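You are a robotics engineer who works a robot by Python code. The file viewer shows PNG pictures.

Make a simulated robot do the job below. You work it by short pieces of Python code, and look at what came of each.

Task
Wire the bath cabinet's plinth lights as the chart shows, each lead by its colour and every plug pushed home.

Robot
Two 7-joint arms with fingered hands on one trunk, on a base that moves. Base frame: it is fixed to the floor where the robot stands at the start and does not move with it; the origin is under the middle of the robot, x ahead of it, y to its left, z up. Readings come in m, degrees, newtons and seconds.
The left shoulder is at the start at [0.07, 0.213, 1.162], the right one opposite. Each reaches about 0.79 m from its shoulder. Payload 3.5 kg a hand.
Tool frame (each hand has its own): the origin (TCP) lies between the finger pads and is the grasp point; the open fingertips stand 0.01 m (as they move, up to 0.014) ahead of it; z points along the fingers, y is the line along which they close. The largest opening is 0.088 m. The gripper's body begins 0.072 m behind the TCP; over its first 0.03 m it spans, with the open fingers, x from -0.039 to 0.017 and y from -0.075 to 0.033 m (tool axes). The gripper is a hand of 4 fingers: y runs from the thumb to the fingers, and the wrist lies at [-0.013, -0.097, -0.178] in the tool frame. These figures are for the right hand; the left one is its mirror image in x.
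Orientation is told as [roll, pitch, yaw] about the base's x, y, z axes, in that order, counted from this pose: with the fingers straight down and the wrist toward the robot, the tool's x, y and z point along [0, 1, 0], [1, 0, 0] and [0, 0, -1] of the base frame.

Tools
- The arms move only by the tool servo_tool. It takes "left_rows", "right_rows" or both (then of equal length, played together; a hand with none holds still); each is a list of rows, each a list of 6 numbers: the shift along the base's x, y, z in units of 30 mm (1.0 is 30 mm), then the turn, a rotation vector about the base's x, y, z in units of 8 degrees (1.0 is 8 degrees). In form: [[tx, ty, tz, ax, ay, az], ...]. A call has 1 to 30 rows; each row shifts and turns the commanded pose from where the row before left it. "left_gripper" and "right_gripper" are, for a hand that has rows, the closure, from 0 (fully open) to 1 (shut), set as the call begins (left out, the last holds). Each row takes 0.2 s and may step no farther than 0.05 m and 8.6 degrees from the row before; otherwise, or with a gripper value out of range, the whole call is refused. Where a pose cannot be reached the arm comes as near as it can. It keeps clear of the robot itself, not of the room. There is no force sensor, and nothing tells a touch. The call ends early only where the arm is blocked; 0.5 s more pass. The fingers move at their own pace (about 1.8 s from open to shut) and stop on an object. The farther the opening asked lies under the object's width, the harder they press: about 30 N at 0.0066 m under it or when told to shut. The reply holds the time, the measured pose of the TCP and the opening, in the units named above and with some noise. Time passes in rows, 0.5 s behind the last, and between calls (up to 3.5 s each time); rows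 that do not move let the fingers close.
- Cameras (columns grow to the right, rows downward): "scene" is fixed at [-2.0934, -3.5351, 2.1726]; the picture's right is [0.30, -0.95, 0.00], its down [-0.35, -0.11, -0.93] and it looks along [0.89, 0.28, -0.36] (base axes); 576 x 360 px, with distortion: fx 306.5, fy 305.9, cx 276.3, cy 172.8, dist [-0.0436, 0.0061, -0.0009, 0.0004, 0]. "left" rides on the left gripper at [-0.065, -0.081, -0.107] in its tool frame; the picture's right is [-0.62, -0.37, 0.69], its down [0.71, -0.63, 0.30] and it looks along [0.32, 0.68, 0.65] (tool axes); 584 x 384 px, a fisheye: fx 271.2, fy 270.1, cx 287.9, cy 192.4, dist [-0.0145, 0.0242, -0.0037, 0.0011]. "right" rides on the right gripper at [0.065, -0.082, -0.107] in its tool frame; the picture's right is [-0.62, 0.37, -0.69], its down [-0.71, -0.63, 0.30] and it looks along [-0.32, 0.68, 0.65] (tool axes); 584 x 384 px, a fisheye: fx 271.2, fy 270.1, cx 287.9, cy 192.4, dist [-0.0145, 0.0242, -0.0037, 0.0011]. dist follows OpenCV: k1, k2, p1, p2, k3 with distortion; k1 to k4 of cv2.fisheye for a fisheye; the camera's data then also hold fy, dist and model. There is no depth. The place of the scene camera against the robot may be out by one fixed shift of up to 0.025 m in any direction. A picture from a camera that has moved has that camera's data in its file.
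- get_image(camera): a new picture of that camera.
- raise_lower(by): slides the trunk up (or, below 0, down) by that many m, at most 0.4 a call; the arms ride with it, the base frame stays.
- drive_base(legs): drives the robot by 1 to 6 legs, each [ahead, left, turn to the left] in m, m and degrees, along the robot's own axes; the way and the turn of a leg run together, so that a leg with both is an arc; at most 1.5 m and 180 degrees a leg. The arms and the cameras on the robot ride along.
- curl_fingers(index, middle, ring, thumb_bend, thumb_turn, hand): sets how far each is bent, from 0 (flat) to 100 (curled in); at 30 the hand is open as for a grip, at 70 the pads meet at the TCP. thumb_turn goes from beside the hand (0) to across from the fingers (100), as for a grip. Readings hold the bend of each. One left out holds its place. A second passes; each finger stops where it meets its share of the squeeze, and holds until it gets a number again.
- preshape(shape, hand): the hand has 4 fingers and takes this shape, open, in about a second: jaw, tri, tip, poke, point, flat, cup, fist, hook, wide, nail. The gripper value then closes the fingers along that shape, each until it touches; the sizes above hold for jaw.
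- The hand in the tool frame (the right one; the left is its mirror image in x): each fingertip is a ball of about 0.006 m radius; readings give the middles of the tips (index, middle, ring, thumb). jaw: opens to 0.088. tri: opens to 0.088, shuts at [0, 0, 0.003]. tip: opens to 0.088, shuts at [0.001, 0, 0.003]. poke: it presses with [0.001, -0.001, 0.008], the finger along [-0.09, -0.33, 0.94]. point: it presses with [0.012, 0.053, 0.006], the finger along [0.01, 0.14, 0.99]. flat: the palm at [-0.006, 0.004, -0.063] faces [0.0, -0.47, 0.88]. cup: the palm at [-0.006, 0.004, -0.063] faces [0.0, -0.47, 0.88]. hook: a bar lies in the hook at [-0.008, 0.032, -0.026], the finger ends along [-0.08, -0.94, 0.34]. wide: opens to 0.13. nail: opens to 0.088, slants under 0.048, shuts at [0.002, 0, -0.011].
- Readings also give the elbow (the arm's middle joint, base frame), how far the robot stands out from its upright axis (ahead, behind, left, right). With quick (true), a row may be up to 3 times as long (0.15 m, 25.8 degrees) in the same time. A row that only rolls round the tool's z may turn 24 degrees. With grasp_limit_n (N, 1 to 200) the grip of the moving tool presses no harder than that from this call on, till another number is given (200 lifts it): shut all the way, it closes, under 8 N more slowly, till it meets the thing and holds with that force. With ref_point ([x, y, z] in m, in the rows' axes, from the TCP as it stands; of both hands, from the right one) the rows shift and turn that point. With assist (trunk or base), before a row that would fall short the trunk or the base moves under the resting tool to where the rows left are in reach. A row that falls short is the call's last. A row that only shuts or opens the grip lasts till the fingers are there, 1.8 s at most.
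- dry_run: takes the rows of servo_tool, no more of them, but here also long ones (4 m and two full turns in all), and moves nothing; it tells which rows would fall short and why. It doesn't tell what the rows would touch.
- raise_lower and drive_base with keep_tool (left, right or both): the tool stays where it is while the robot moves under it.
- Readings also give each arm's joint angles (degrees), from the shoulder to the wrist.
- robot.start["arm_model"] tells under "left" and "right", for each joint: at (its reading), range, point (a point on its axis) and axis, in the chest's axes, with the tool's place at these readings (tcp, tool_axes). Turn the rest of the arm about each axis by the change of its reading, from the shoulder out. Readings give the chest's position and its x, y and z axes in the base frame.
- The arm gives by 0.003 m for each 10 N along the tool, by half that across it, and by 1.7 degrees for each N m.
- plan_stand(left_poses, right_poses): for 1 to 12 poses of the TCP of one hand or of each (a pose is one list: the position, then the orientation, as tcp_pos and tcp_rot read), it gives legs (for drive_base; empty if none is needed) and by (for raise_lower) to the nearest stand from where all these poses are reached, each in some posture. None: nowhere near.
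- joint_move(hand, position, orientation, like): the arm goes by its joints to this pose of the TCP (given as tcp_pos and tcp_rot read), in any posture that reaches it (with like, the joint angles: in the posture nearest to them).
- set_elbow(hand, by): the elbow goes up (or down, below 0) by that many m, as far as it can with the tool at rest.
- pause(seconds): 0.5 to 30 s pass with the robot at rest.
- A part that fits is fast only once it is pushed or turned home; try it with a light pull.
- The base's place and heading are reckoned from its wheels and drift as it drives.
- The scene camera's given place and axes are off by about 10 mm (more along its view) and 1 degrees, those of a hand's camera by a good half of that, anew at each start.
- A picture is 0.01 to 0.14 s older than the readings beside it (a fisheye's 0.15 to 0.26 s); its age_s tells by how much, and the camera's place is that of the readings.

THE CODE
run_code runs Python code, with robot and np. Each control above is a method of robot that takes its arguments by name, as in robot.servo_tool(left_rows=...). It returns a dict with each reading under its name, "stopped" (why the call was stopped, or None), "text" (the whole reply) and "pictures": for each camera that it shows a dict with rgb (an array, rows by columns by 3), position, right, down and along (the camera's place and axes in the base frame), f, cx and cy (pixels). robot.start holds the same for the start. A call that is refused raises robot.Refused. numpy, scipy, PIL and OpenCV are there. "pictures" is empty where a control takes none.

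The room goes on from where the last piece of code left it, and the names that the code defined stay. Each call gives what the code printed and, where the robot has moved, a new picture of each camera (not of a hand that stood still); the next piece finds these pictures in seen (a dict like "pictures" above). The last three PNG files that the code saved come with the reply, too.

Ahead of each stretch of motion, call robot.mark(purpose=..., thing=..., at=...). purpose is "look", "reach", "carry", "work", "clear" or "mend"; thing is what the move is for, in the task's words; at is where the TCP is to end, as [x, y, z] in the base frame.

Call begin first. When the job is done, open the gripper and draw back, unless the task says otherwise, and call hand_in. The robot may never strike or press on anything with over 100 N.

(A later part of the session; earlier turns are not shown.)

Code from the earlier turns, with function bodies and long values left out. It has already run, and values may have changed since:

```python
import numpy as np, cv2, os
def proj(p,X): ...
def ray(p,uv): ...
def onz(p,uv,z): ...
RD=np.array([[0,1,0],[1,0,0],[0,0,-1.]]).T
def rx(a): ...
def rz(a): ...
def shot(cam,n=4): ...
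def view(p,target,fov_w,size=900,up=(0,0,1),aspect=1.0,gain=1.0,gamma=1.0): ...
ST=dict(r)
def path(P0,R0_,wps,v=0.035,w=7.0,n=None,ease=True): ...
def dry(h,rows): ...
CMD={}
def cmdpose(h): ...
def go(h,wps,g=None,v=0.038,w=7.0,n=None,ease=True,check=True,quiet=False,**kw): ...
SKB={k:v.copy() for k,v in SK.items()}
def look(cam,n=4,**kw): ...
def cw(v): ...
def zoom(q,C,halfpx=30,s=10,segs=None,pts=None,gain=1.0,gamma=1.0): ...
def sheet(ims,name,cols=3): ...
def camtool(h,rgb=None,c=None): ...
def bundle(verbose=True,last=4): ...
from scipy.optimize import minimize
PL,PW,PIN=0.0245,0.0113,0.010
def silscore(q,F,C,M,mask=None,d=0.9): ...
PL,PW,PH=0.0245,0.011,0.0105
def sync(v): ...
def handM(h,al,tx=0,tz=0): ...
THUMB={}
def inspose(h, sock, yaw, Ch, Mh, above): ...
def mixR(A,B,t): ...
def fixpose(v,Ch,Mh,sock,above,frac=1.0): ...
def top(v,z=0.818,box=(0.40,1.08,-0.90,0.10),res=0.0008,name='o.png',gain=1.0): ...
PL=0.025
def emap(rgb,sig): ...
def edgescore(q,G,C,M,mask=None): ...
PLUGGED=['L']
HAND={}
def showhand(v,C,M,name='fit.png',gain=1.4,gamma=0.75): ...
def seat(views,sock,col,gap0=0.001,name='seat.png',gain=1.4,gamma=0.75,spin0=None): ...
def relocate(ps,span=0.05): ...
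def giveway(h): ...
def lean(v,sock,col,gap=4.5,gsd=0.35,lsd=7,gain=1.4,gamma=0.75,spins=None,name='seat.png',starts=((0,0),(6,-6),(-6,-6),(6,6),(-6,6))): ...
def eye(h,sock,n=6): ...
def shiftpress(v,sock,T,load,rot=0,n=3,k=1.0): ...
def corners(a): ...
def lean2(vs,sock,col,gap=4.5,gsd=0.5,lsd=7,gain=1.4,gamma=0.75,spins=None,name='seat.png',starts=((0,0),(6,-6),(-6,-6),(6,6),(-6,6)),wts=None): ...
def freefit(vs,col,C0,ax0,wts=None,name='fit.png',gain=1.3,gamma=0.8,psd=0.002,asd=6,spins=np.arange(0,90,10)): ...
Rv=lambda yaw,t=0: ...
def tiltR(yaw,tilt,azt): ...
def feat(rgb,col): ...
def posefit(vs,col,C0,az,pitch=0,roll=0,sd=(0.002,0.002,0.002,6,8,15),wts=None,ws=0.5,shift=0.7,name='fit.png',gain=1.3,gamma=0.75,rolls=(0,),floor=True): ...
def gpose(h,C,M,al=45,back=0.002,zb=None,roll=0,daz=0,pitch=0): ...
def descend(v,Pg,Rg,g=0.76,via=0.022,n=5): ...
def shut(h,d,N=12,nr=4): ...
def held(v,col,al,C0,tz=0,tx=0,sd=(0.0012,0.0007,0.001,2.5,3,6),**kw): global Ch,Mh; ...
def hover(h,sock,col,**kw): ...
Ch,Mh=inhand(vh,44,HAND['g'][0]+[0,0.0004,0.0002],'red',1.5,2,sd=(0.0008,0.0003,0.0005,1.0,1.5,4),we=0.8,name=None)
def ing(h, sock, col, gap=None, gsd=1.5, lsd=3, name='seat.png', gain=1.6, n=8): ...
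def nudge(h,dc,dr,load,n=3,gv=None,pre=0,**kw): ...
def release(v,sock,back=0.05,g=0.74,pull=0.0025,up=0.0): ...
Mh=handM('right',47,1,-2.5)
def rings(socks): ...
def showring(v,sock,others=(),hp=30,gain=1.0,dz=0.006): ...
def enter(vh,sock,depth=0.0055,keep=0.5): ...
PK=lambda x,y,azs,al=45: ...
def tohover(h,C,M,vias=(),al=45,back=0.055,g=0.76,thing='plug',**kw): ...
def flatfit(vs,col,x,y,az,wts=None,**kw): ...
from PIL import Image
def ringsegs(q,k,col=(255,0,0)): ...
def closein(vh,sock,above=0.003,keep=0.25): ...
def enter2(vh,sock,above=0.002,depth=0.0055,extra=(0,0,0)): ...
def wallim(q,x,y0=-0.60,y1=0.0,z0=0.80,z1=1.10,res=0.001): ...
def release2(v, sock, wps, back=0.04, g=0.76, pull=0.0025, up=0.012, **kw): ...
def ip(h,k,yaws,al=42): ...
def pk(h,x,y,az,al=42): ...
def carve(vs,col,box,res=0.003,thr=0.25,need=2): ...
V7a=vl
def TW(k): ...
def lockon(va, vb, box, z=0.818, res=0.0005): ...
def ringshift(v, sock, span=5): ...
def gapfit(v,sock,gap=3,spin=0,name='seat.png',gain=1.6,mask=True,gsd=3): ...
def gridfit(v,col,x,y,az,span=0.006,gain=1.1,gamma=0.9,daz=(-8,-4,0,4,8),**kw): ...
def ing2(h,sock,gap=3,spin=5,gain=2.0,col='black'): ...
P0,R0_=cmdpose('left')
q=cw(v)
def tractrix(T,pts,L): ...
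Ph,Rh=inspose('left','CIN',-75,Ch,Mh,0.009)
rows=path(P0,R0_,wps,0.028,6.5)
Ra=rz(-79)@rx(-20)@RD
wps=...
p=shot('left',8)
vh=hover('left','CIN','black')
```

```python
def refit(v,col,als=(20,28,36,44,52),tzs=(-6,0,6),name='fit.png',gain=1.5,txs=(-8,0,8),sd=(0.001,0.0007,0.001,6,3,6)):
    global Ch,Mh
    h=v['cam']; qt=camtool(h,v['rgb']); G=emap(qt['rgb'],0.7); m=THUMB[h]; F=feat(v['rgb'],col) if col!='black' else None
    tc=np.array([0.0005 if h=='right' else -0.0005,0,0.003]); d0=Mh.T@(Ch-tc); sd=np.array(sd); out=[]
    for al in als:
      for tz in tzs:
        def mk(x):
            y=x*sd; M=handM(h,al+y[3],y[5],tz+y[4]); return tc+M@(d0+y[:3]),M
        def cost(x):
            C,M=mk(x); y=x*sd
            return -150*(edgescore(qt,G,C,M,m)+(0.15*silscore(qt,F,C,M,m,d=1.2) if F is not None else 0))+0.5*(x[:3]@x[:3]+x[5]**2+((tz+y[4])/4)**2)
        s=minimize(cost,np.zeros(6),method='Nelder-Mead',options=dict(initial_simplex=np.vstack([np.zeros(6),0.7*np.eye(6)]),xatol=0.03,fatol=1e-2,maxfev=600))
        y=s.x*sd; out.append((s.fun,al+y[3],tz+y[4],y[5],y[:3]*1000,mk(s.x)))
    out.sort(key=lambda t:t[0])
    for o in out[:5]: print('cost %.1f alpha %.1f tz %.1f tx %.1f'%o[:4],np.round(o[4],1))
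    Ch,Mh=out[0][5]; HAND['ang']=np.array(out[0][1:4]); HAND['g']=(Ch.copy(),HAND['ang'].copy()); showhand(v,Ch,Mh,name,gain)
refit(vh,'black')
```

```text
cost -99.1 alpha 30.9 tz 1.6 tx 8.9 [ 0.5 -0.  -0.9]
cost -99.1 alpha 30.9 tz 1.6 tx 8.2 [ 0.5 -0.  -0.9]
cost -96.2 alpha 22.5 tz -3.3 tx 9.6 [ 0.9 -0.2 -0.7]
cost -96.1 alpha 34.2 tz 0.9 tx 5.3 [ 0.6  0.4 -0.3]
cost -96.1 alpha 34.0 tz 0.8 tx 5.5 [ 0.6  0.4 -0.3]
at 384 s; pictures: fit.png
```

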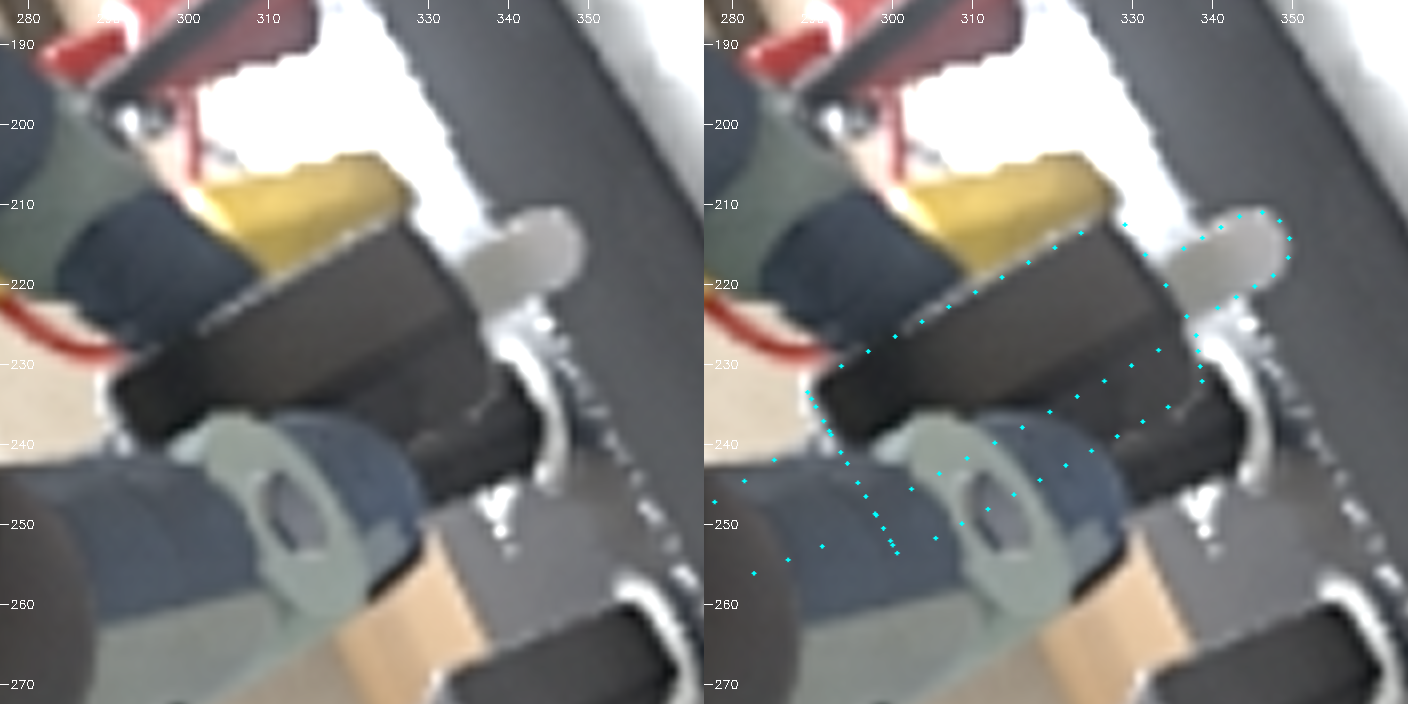

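```python
vz=look('left',16,skip=list(SKB)); qt=camtool('left',vz['rgb'])
Image.fromarray(zoom(qt,Ch+Mh[:,0]*0.003,36,14,gain=2.6,gamma=0.9)).save('t.png')
print(PL,PW,PH,PIN)
```

```text
left 0 []
0.025 0.011 0.0105 0.01
at 384 s; pictures: t.png
```

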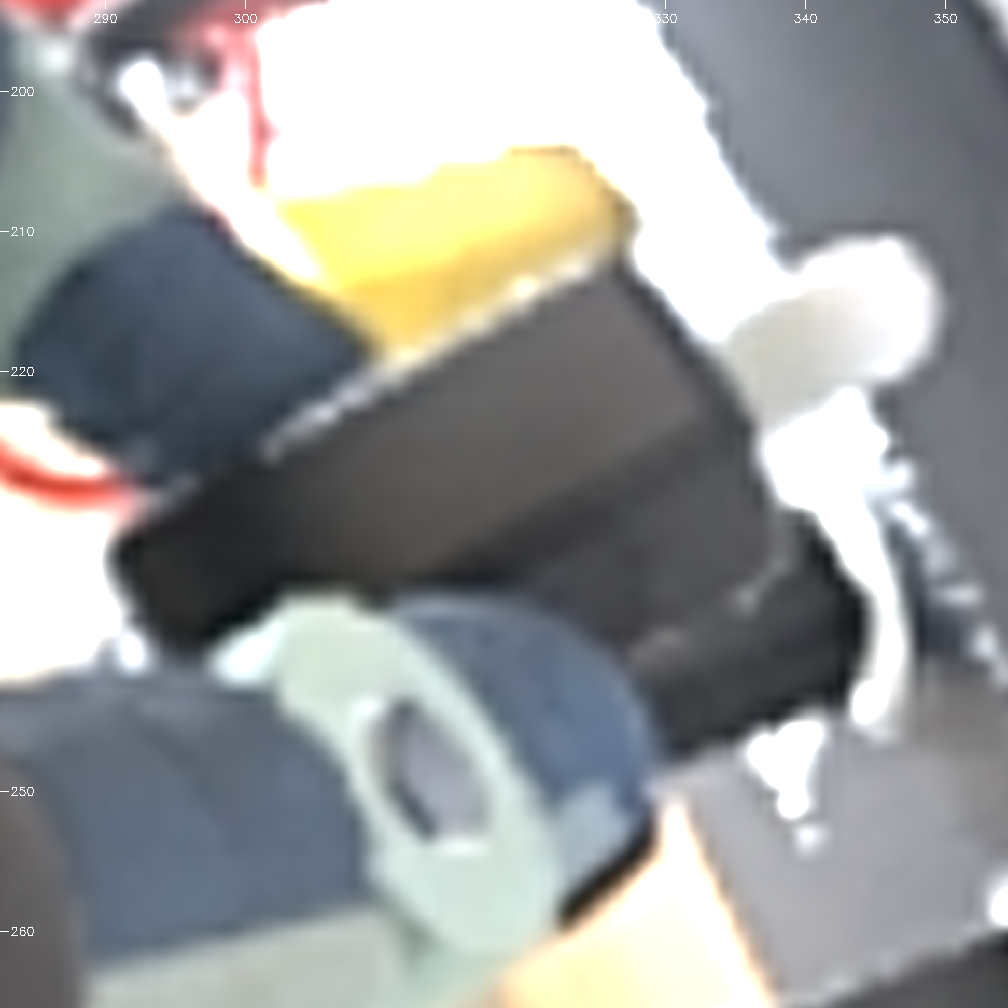

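```python
from scipy.optimize import least_squares
h='left'; tc=np.array([-0.0005,0,0.003]); d0=np.array([0.0027,0,0])+handM(h,46.2,-7.3,-2.8).T@(np.array([-0.0029,-0.0001,0.0044])-tc)*[0,1,1]
def mk(x): M=handM(h,x[0],x[2],x[1]); return tc+M@(d0+x[3:]/1000),M
C_,M_=mk(np.array([33,2,-5,0,0,0.])); cs=np.array([[i*PL/2,j*(PW/2-0.0003),k*(PH/2-0.0003)] for i in(1,-1) for j in(1,-1) for k in(1,-1)])
print(np.round(proj(qt,C_+cs@M_.T),1))
obs=np.array([[326.8,210.7],[335.3,222.8],[338.5,234.5],[290,231.5]])
U=proj(qt,C_+cs@M_.T); ids=[int(np.argmin(np.linalg.norm(U-o,axis=1)+200*np.array([np.linalg.norm(C_+c@M_.T-qt['position'])for c in cs]))) for o in obs]; print(ids)
def res(x):
    C,M=mk(x); U=proj(qt,C+cs[ids]@M.T); T=proj(qt,C+M[:,0]*(PL/2+PIN))
    return np.r_[(U-obs).ravel()/0.6,(T-[349.5,213.8])/0.6,x[3:]/0.8,x[1]/5,(x[2]+5)/8]
s=least_squares(res,[33,2,-5,0,0,0]); print(np.round(s.x,1),np.round(s.fun,1),'sd',np.round(np.sqrt(np.diag(np.linalg.inv(s.jac.T@s.jac))),1))
C_,M_=mk(s.x); held(vz,'black',s.x[0],C_,s.x[1],s.x[2],sd=(0.0005,0.0005,0.0005,3,2,3),gain=2.0)
```

```text
[[326.3 210.8]
 [329.4 221.7]
 [335.5 222.6]
 [338.2 233.4]
 [286.5 232.1]
 [291.4 242.2]
 [293.9 245.2]
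 [298.7 255. ]]
[0, 2, 3, 4]
[29.1 -1.7 -8.7  0.6  0.5 -1. ] [ 1.6  0.6  0.3 -0.1  1.9 -1.2 -3.8  0.4 -0.3  0.3  0.7  0.6 -1.2 -0.3
 -0.5] sd [2.1 1.4 2.6 0.2 0.5 0.6]
in hand: d(mm) [ 0.2  0.  -0.2] alpha,tz,tx [29.8  0.4 -7.6] tip [-0.0228  0.0005  0.0163]
pinch on the plug: along -3.5, side -0.4, up 0.4 mm
at 384 s; pictures: fit.png
```

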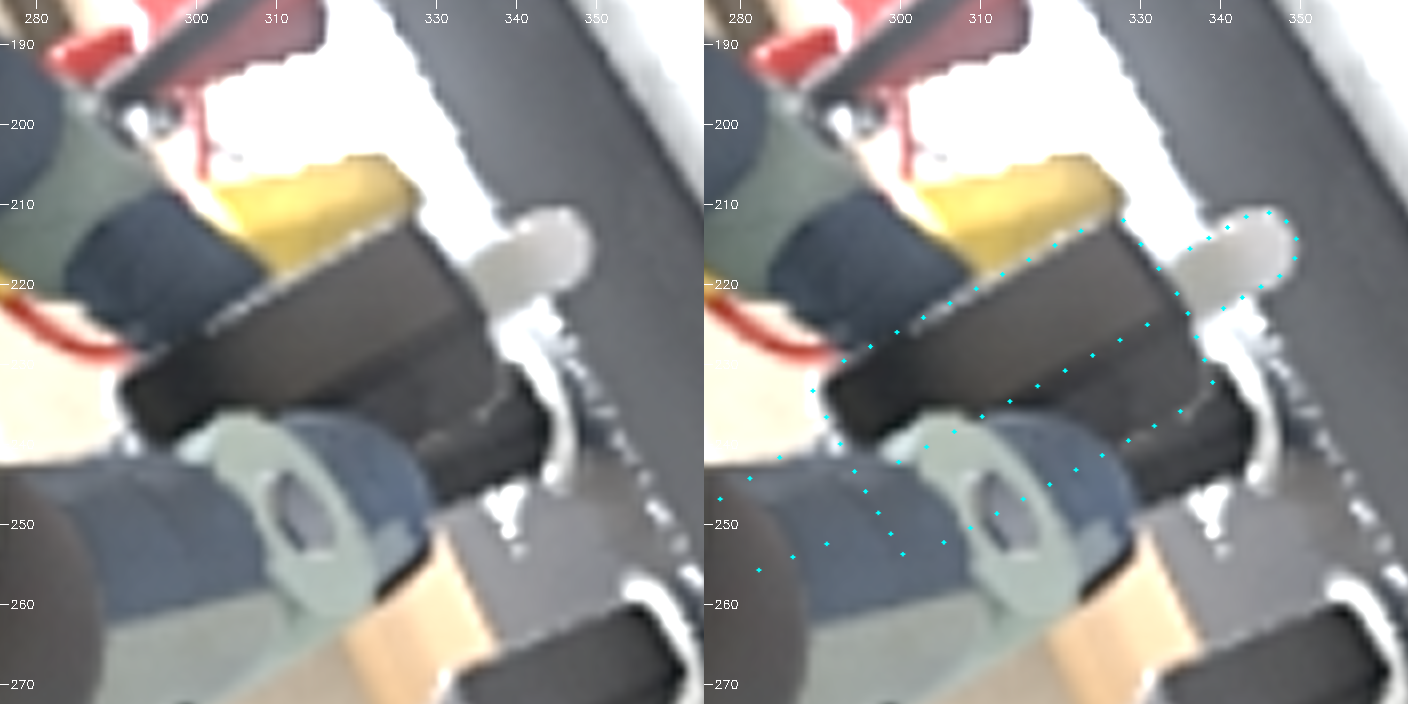

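```python
sync(vh); P1,R1_=fixpose(vh,Ch,Mh,'CIN',0.007)
r=go('left',[(P1+[0,0,0.009],mixR(CMD['left'][1],R1_,0.85)),(P1,R1_)],n=6)
```

```text
left 6 rows; stopped None pos [ 0.6672 -0.3423  0.8942] err mm [-0.9 -0.4  1.1] rot err [-0.4 -0.3 -0.3] w 0.0132 q [97.9, 69.4, 7.0, 116.3, -16.8, 89.3, -103.5] chest z 1.2718
at 385 s; pictures: scene, left
```

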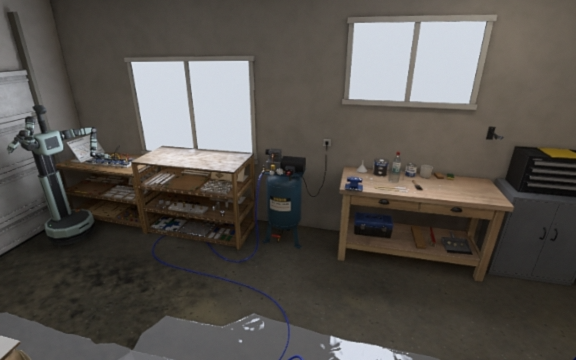

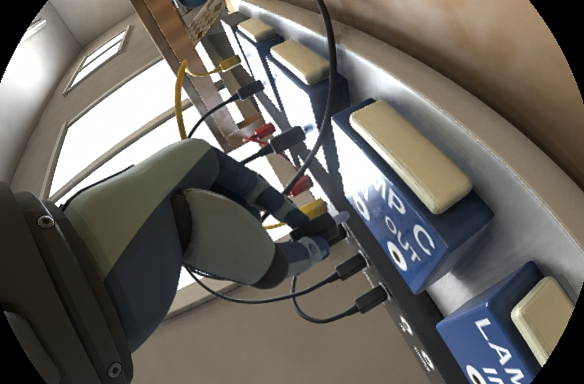

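```python
vh=hover('left','CIN','black'); showring(vh,'CIN',others=('COUT',),hp=50,gain=1.0); print(ringshift(vh,'CIN'))
```

```text
left 1 ['COUT']
('left', [-4.2, 3.9, 0.8], [-0.23, -0.23, 0.19]) ('right', [1.2, -0.1, 3.5], [0.67, -0.56, -0.22]) sd [[0.2, 0.2, 0.3], [0.2, 0.2, 0.2]]
stand 11 [ 2.6  35.2   3.29] z 0.8582
  left 11 1 rms 0.0 max 0.01 [0.1 0.4 0.1] [ 0.   -0.    0.02]
in hand: d(mm) [-0. -0.  0.] alpha,tz,tx [30.9  1.8 -6.7] tip [-0.0226  0.001   0.0167]
pinch on the plug: along -3.5, side -0.2, up 0.3 mm
tip - socket (mm) [-0.4  0.1  8.2] axis [ 0.027 -0.022 -0.999]
uhz: index [ 8.6  1.5 33.9] thumb [-11.1   2.3  34.8] mid [-1.2  1.9 34.3] | tool [-0.8  9.8  3. ] [-0.5 -9.9  1.9] | hand-cmd xyz [-1.1  0.2  1.2]
(array([0.1901, 0.4943]), np.float64(0.6666799952365302))
at 385 s; pictures: fit.png, t.png
```

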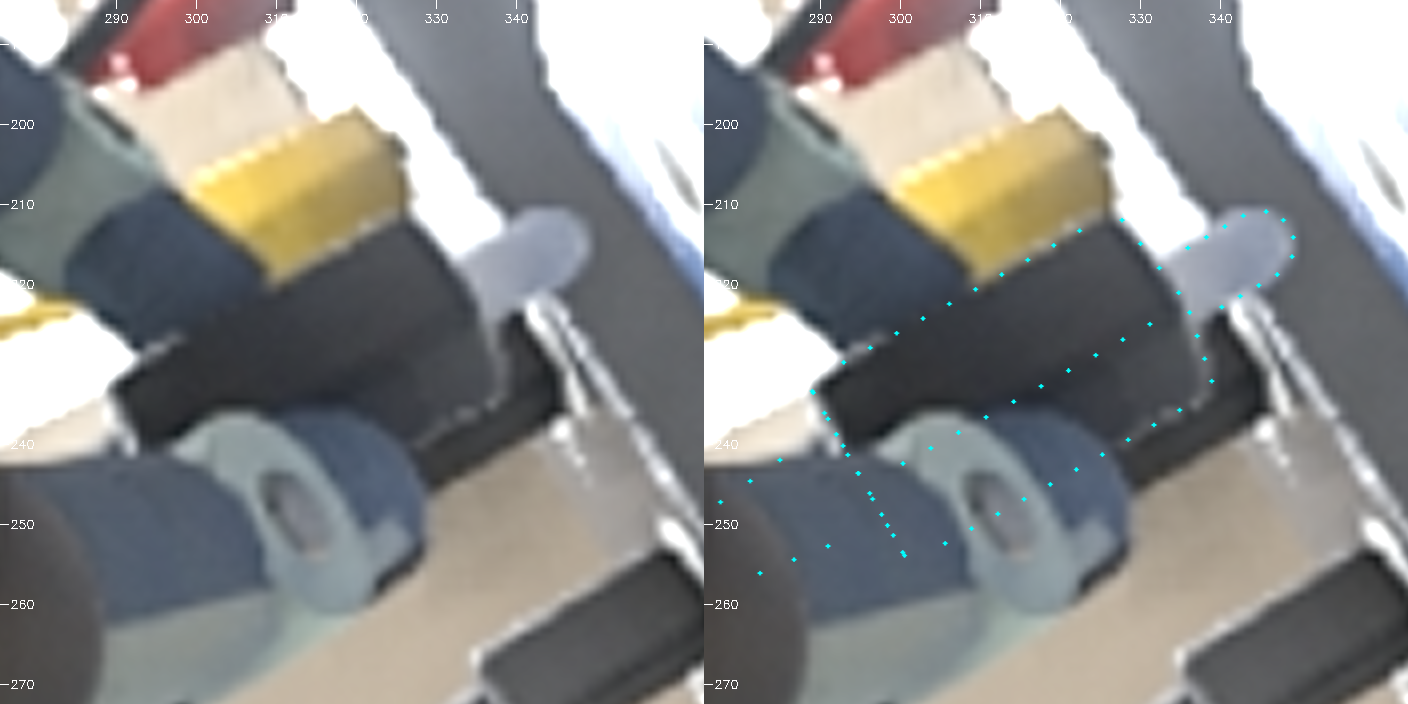

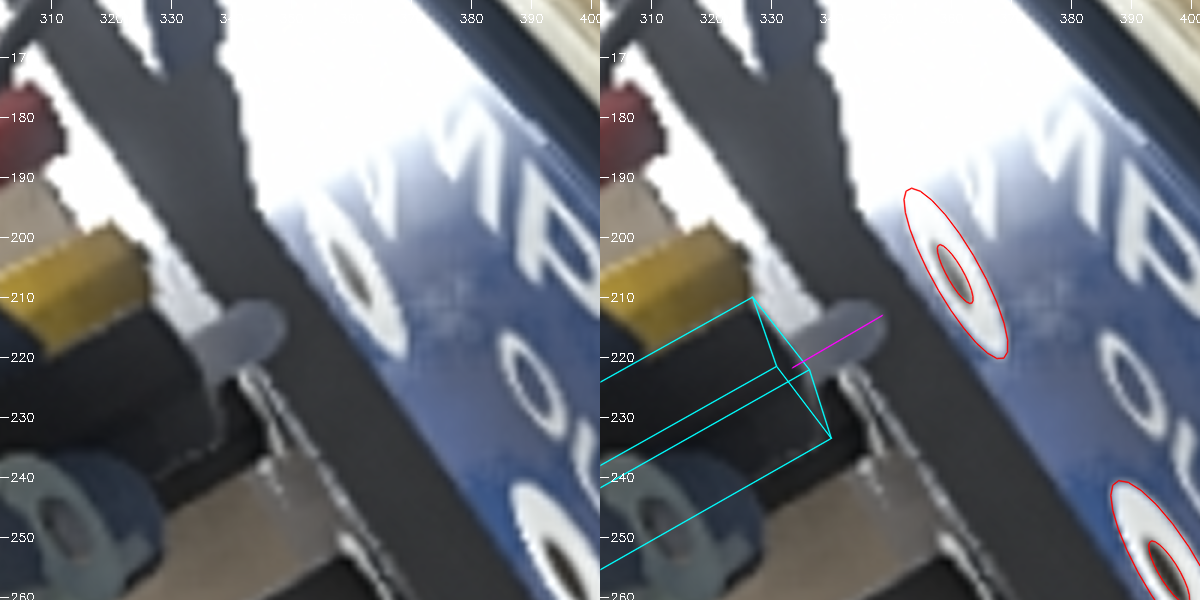

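```python
r=enter(vh,'CIN',keep=0.0)
```

```text
left 5 rows; stopped None pos [ 0.6677 -0.3417  0.8803] err mm [-0.4  0.8 -0.3] rot err [-0.1 -0.2 -0. ] w 0.0127 q [92.0, 71.4, 13.9, 113.9, -16.4, 86.8, -105.8] chest z 1.2718
at 387 s; pictures: scene, left
```

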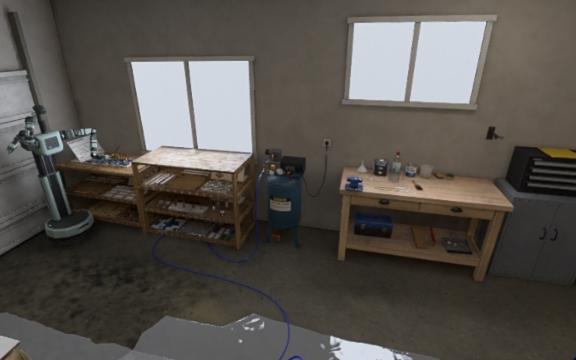

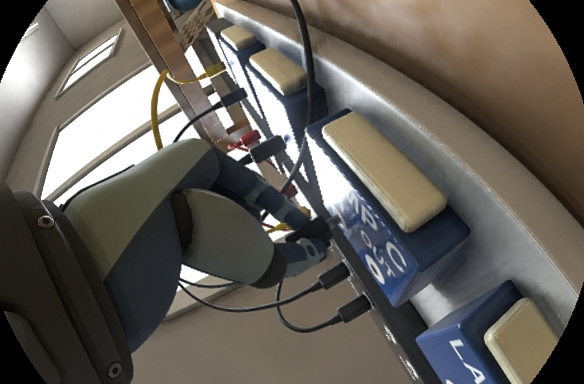

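```python
v=ing2('left','CIN',gap=6.5,spin=0,gain=1.5)
```

```text
left 0 []
uhz: index [ 9.   1.9 18.5] thumb [-10.2  -0.1  21.3] mid [-0.6  0.9 19.9] | tool [-1.3  9.8  1.8] [ 1.6 -9.5  2.4] | hand-cmd xyz [-0.2  0.5 -1.6]
tip - socket (mm) [-0.2  0.5 -7.1] axis [ 0.002 -0.001 -1.   ]
hand offset across/along mm -0.4 -0.4
ring shift [ 0.9 -1.3] score 0.48 | GAP 7.5 lean across -2.6 along 2.2 spin -2
at 387 s; pictures: seat.png
```

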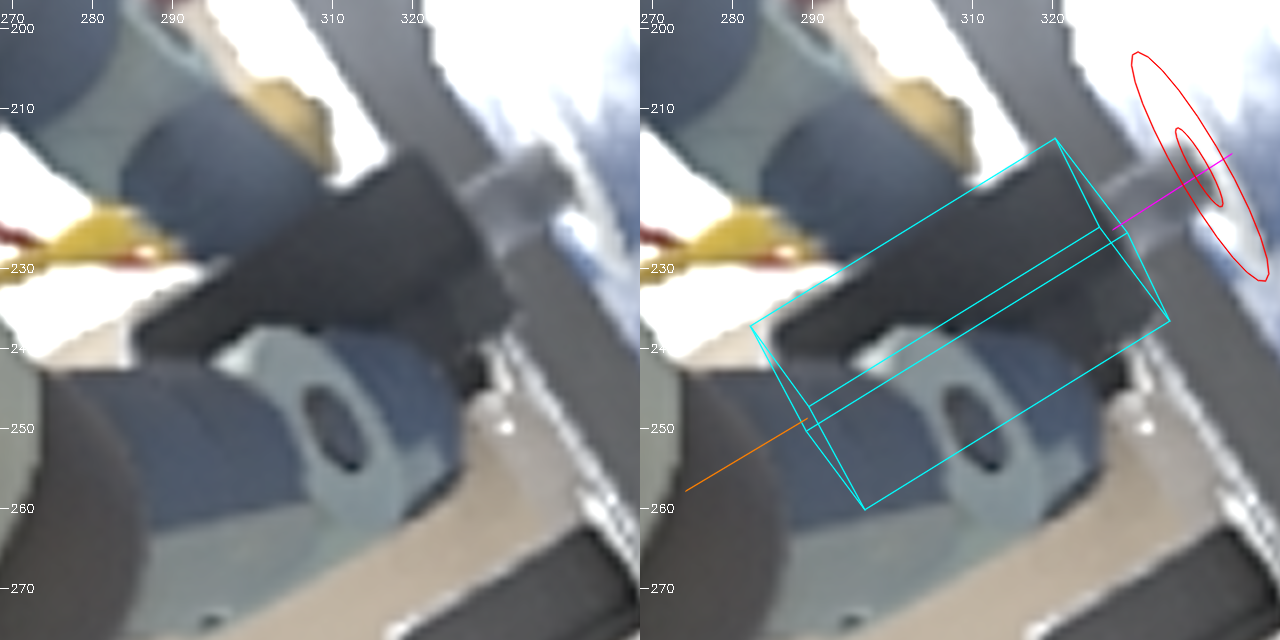

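```python
print(giveway('left'))
r=nudge('left',0.8,0.3,6.5,n=4,pre=2,g=1.0,grasp_limit_n=26)
```

```text
[ 0.4879 -0.8567  1.    ]
left 6 rows; stopped None pos [ 0.6652 -0.3413  0.8772] err [-1.4 -0.8  3.1] w 0.0095 q [89.5, 70.7, 15.7, 113.3, -16.7, 87.3, -105.2] chest z 1.2735
at 388 s; pictures: scene, left
```

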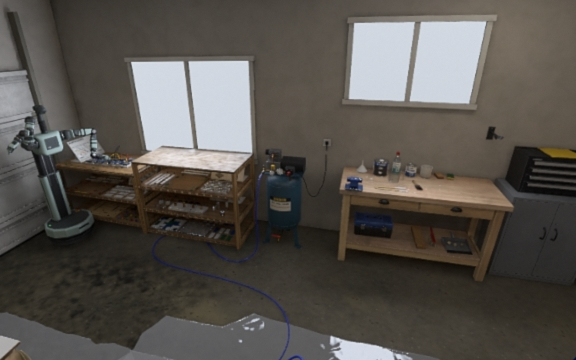

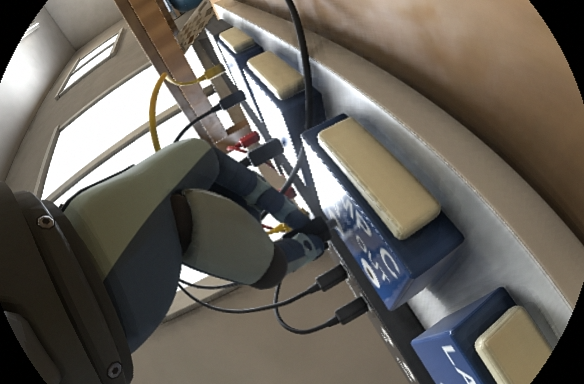

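```python
v=ing2('left','CIN',gap=5,spin=0,gain=1.5)
```

```text
left 0 []
uhz: index [ 6.7  3.  16.6] thumb [-9.5  3.6 18.6] mid [-1.4  3.3 17.6] | tool [-0.7  8.7  2.9] [ 0.4 -7.5  1.5] | hand-cmd xyz [-1.3 -0.8  2.9]
tip - socket (mm) [-2.6  1.  -9.1] axis [ 0.007 -0.006 -1.   ]
hand offset across/along mm -0.1 -2.8
ring shift [0.8 3.3] score 0.46 | GAP 0.8 lean across 9.1 along -1.8 spin 2
at 389 s; pictures: seat.png
```

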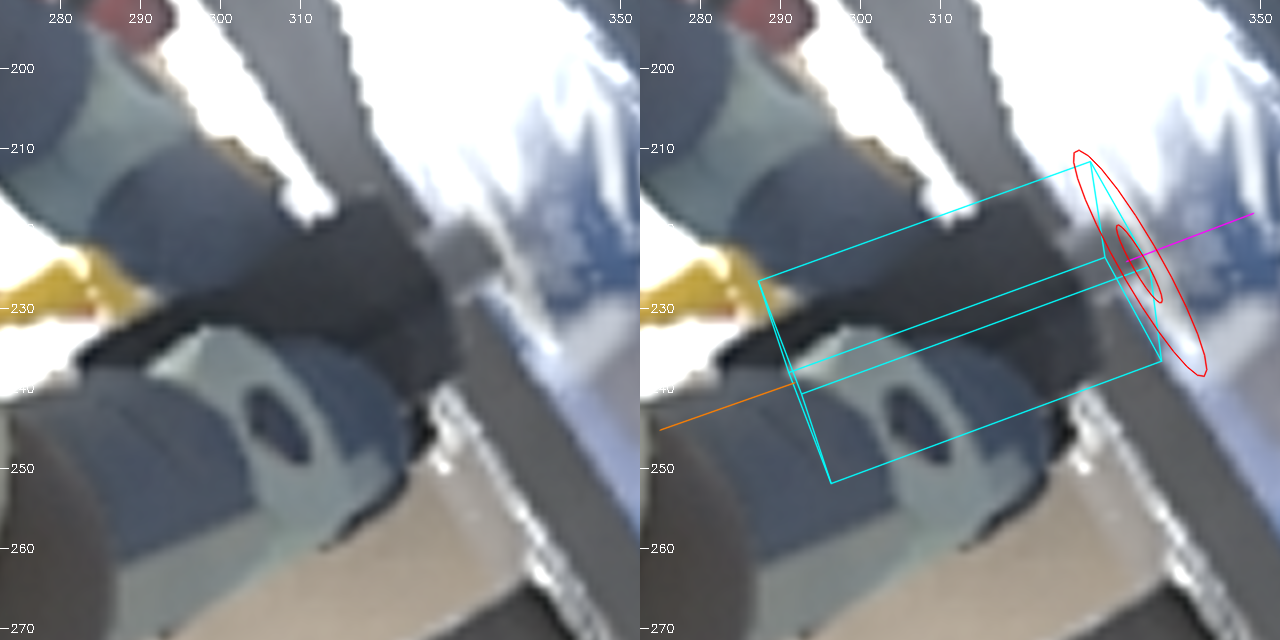

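```python
r=nudge('left',0.0,1.8,5.5,n=3)
```

```text
left 3 rows; stopped None pos [ 0.6651 -0.3403  0.872 ] err [-1.8 -1.4  3.4] w 0.0094 q [87.5, 69.9, 16.7, 112.3, -17.1, 87.4, -104.4] chest z 1.2709
at 389 s; pictures: scene, left
```

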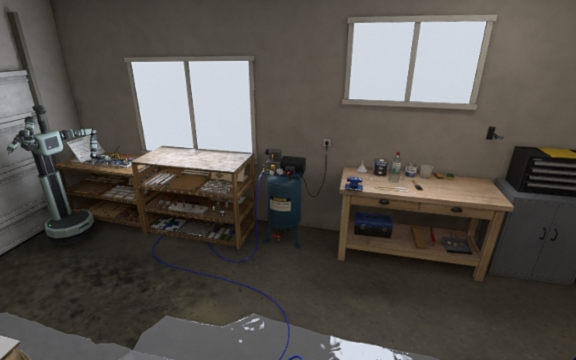

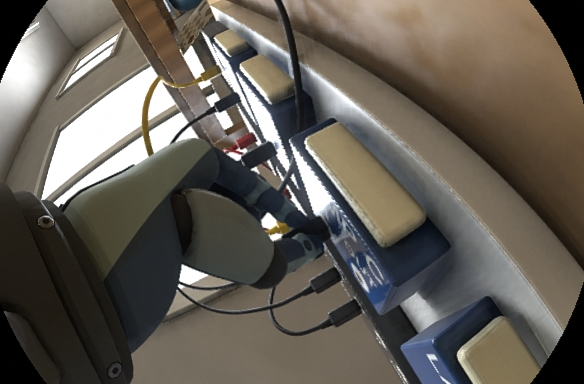

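```python
v=ing2('left','CIN',gap=3,spin=0,gain=1.5)
```

```text
left 0 []
uhz: index [ 7.   2.3 10.4] thumb [-10.7   3.2  13. ] mid [-1.8  2.8 11.7] | tool [-1.  10.2  3.4] [ 0.4 -7.5  1.5] | hand-cmd xyz [-1.5 -1.2  2.8]
tip - socket (mm) [ -2.5   2.2 -14.7] axis [ 0.009 -0.009 -1.   ]
hand offset across/along mm -1.2 -3.0
ring shift [4.3 5. ] score 0.39 | GAP 1.2 lean across 6.2 along -2.9 spin 1
at 389 s; pictures: seat.png
```

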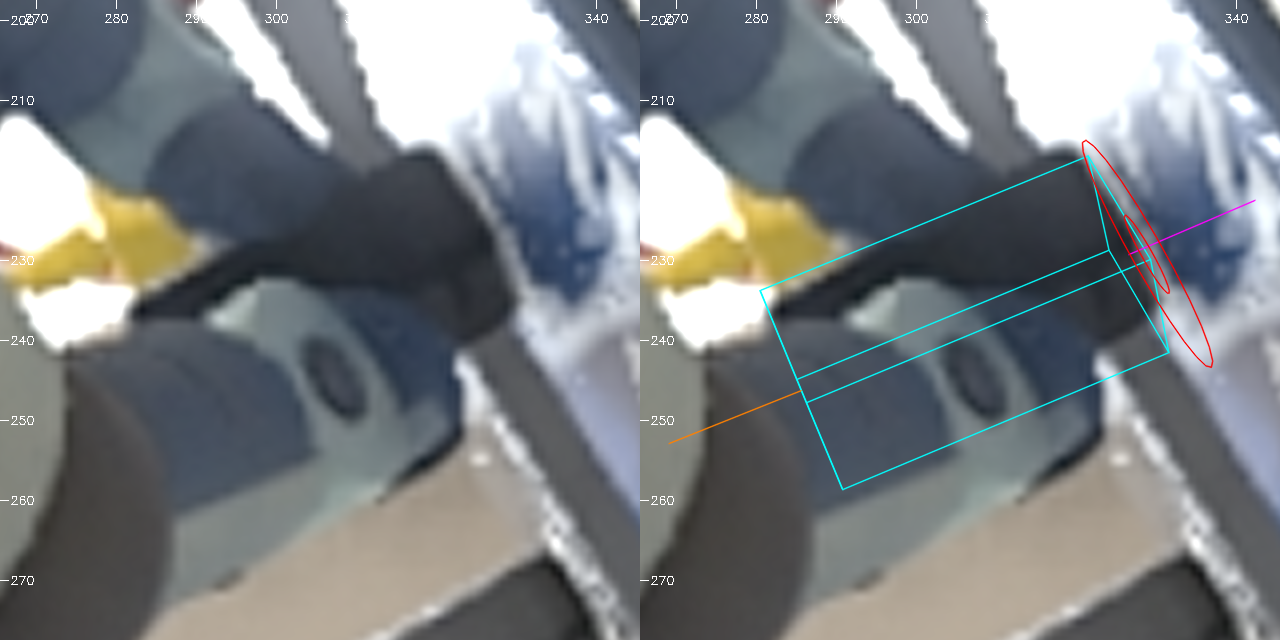

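```python
r=nudge('left',0.0,0.5,2.5,n=2); vprev=v
```

```text
left 2 rows; stopped None pos [ 0.6643 -0.3397  0.8704] err [-2.4 -1.7  4.3] w 0.0092 q [86.6, 69.6, 17.2, 112.0, -17.2, 87.6, -104.2] chest z 1.2729
at 390 s; pictures: scene
```

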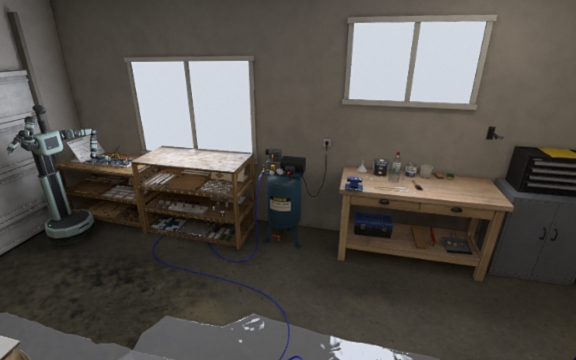

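```python
v=eye('left','CIN',8)
def crop(w,x0=280,x1=360,y0=195,y1=265,s=8,gain=1.6): 
    return cv2.resize(np.clip(255*(np.clip(w['rgb'][y0:y1,x0:x1]*gain,0,255)/255)**0.75,0,255).astype(np.uint8),None,fx=s,fy=s,interpolation=cv2.INTER_CUBIC)
sheet([crop(vprev),crop(v)],'t.png')
```

```text
left 0 []
uhz: index [7.5 3.3 8.5] thumb [-9.8  4.2 12.3] mid [-1.2  3.7 10.4] | tool [-1.  10.2  3.4] [ 1.6 -7.2  0.9] | hand-cmd xyz [-2.1 -2.8  3.3]
at 390 s; pictures: t.png
```

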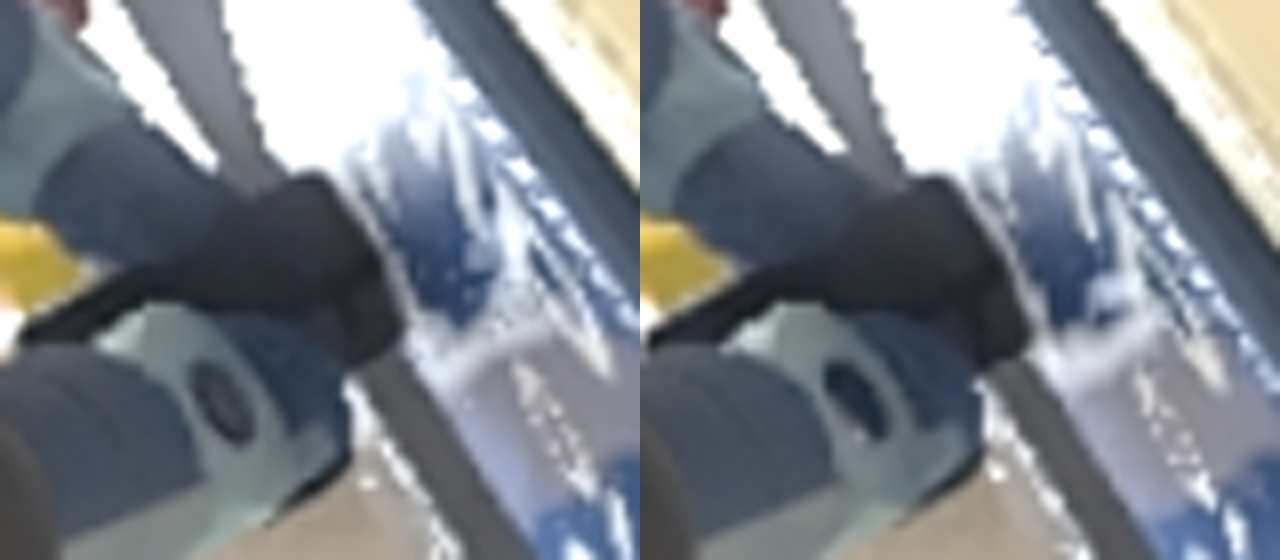

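```python
release(v,'CIN',back=0.042,g=0.76,up=0.035,pull=0.002)
```

```text
left 2 rows; stopped None pos [ 0.6646 -0.3413  0.873 ] err mm [ 0.1 -0.5  1.5] rot err [-0.3 -0.4 -0.1] w 0.0089 q [87.5, 70.2, 17.1, 112.8, -16.7, 87.6, -104.8] chest z 1.2712
left 6 rows; stopped None pos [ 0.6301 -0.3498  0.9248] err [ 0.3  0.6 -1.2] w 0.0238 q [102.1, 75.7, 13.9, 125.3, -11.1, 94.4, -110.7] chest z 1.2713
at 394 s; pictures: scene, left
```

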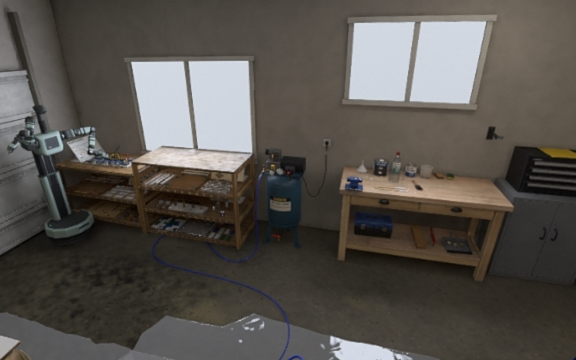

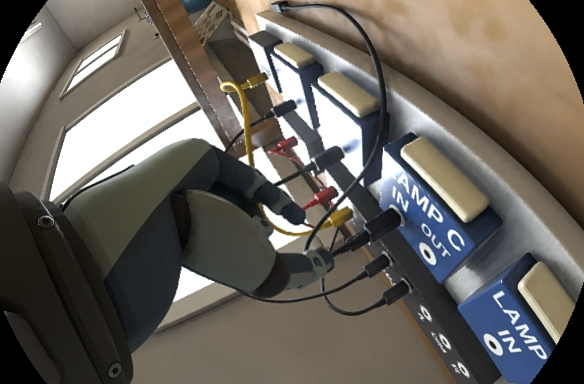

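```python
v=look('left',8,skip=PLUGGED); bundle(last=1); seat([v],'CIN','black',gain=1.3)
im=Image.fromarray(np.clip(v['rgb'],0,255).astype(np.uint8)); im.resize((im.width*2,im.height*2),Image.LANCZOS).save('left_now.png')
```

```text
left 5 ['D', 'COUT', 'R', 'DIM', '4']
('left', [-4.2, 3.9, 0.8], [-0.23, -0.23, 0.19]) ('right', [1.2, -0.1, 3.5], [0.67, -0.56, -0.22]) sd [[0.2, 0.2, 0.3], [0.2, 0.2, 0.2]]
stand 11 [ 3.01 34.92  3.34] z 0.8582
  left 11 5 rms 0.03 max 0.06 [-0.4  0.5 -0.4] [ 0.01  0.   -0.01]
CIN gap mm -0.5 lean 2.0 1.9 spin 75
at 394 s; pictures: seat.png, left_now.png
```

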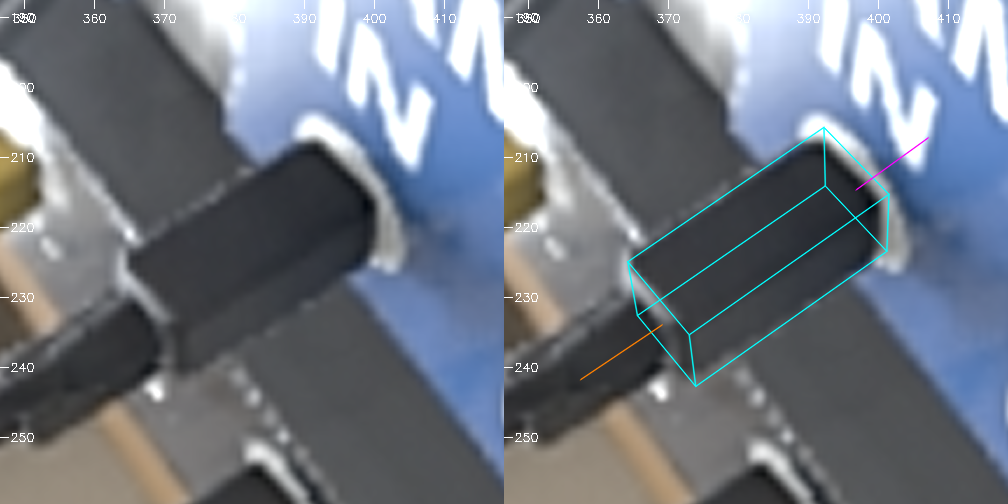

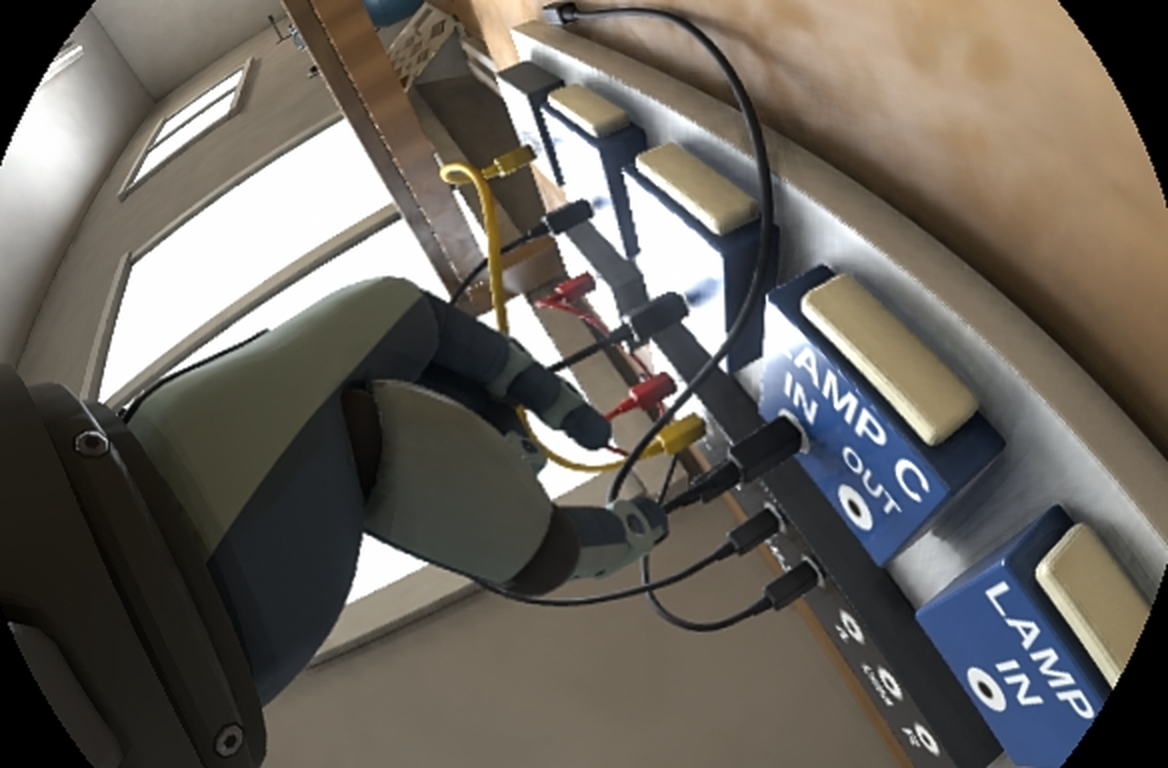

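```python
q=cw(v); print('tail',onz(q,np.array([280.,7]),0.8185),'boot',onz(q,np.array([292.,7]),0.818),'cable',onz(q,np.array([320.,5]),0.815))
print('board corner',onz(q,np.array([256.,15]),0.829))
Image.fromarray(view(q,[0.61,-0.60,0.82],0.16,size=700,gain=1.1)).save('t.png')
top(V7a,box=(0.48,0.78,-0.76,-0.40),res=0.0005,z=0.8125,gain=1.0);
```

```text
tail [ 0.6205 -0.5908  0.8185] boot [ 0.6107 -0.5585  0.818 ] cable [ 0.5924 -0.5052  0.815 ]
board corner [ 0.65   -0.6598  0.829 ]
at 394 s; pictures: t.png, o.png
```

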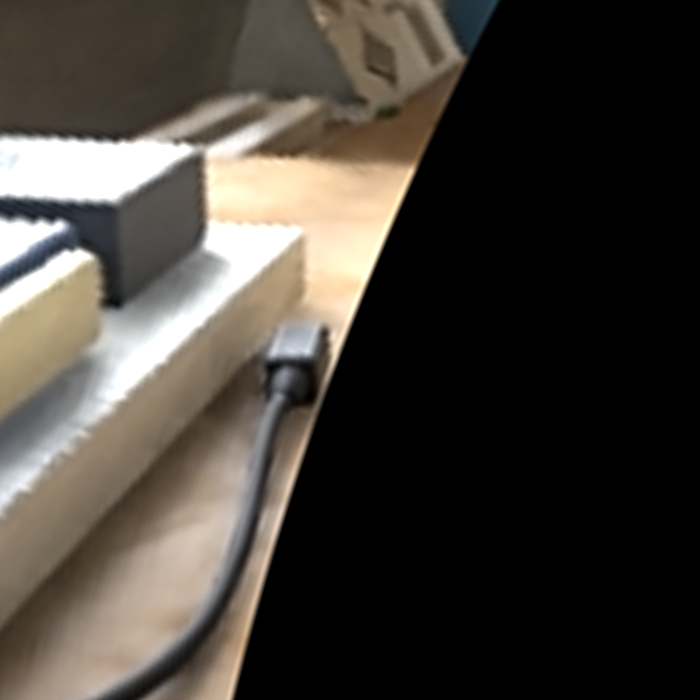

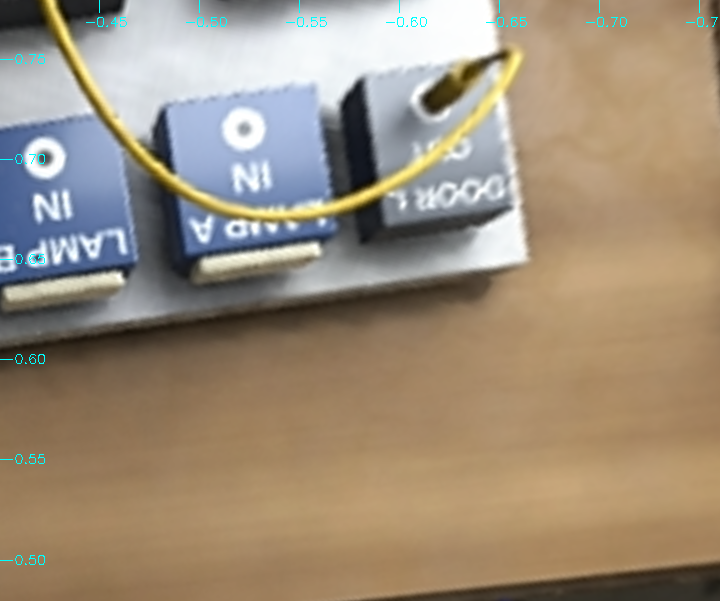

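```python
C=np.array([0.620,-0.591,0.8181]); M=rz(-72); Pg,Rg=gpose('left',C,M,44,0.0025,zb=0.8185); P0,R0_=cmdpose('left')
robot.mark(purpose='reach',thing='black lead free plug',at=list(map(float,Pg)))
wps=[(np.array([0.595,-0.37,0.965]),mixR(R0_,Rg,0.12)),(np.array([0.575,-0.47,0.96]),mixR(R0_,Rg,0.6)),(Pg-Rg[:,2]*0.055+[-0.012,-0.004,0.012],Rg)]
r=go('left',wps,v=0.034,w=7.5)
```

```text
left 19 rows; stopped None pos [ 0.5938 -0.5515  0.8718] err mm [-1.4  2.3 -0.1] rot err [ 0.2 -0.  -0.1] w 0.0238 q [13.6, 39.1, 140.4, 85.3, -63.2, 72.7, -82.6] chest z 1.2706
at 399 s; pictures: scene, left
```

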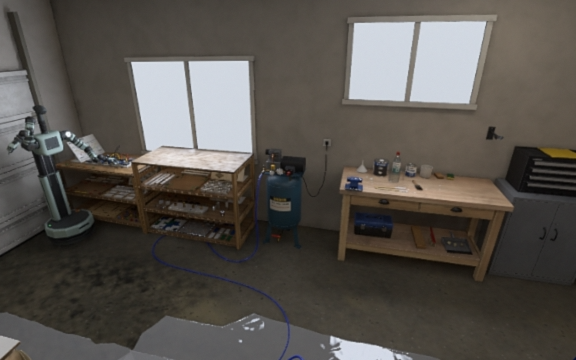

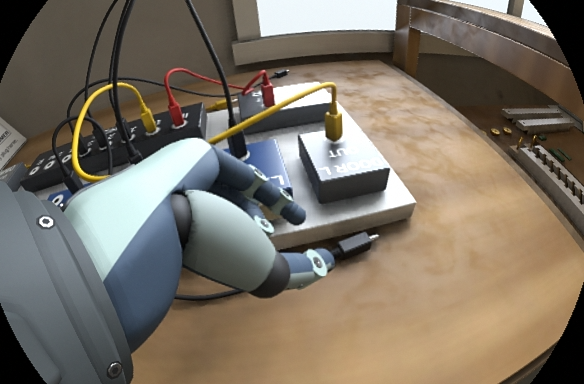

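```python
v=look('left',8,skip=PLUGGED); C,M=gridfit(v,'black',0.620,-0.591,-72,span=0.012,daz=(-15,-10,-5,0,5,10))
top(v,box=(0.54,0.70,-0.68,-0.50),res=0.00025,z=0.8125,gain=1.1);
```

```text
left 3 ['R', 'DIM', '4']
black centre [ 0.617  -0.5923  0.818 ] az -72.7 pitch 1.6 roll -0.2 shifts [] costs [(-120.4, 0)]
at 399 s; pictures: fit.png, o.png
```

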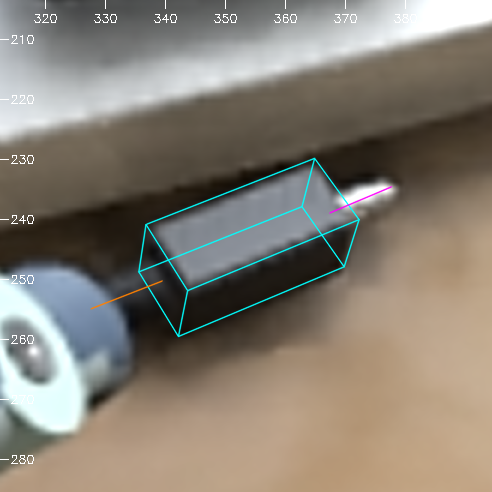

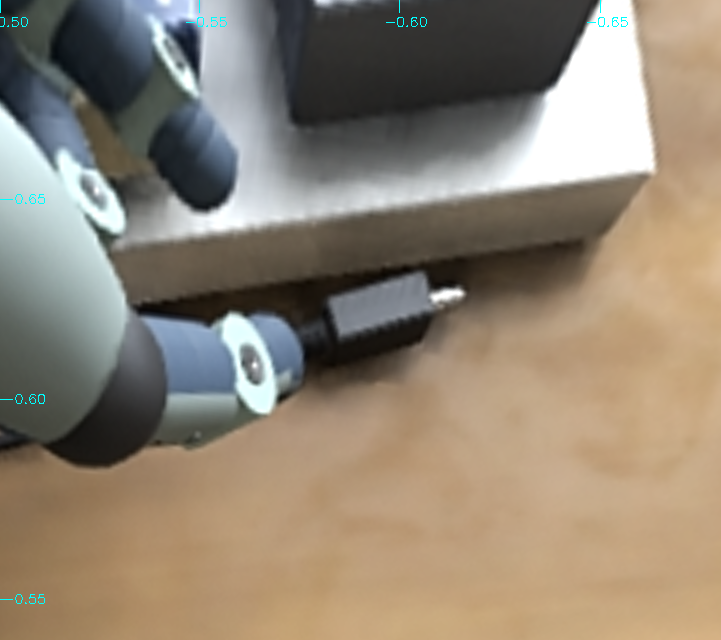

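```python
print(ST['left_elbow'],ST['left_fingertips'])
qt=camtool('left',v['rgb'])
def onx(u,x=0.0):
    d=ray(qt,np.array(u,float)); o=np.array(qt['position']); return o+d*(x-o[0])/d[0]
for u in [(297,214),(283,200),(260,180),(228,158),(205,150)]: print(u,np.round(onx(u)*1000,1))
for u in [(322,261),(290,270),(270,282)]: print('thumb',u,np.round(onx(u)*1000,1))
Image.fromarray(zoom(qt,np.array([0,0.01,-0.015]),70,7,gain=1.1)).save('t.png')
```

```text
[0.5093, -0.199, 1.0455] [[0.0, 0.0177, 0.0035], [0.0078, -0.0032, -0.0401], [0.0211, -0.0061, -0.047], [-0.0001, -0.0176, 0.0024]]
(297, 214) [ 0.  18.9  4.8]
(283, 200) [ 0.  28.9 -2. ]
(260, 180) [  0.   41.9 -15.3]
(228, 158) [ -0.   52.3 -36.5]
(205, 150) [  0.   49.4 -53.2]
thumb (322, 261) [  0.  -17.5   3.1]
thumb (290, 270) [  0.  -26.8 -25.7]
thumb (270, 282) [  0.  -34.4 -40.4]
at 399 s; pictures: t.png
```

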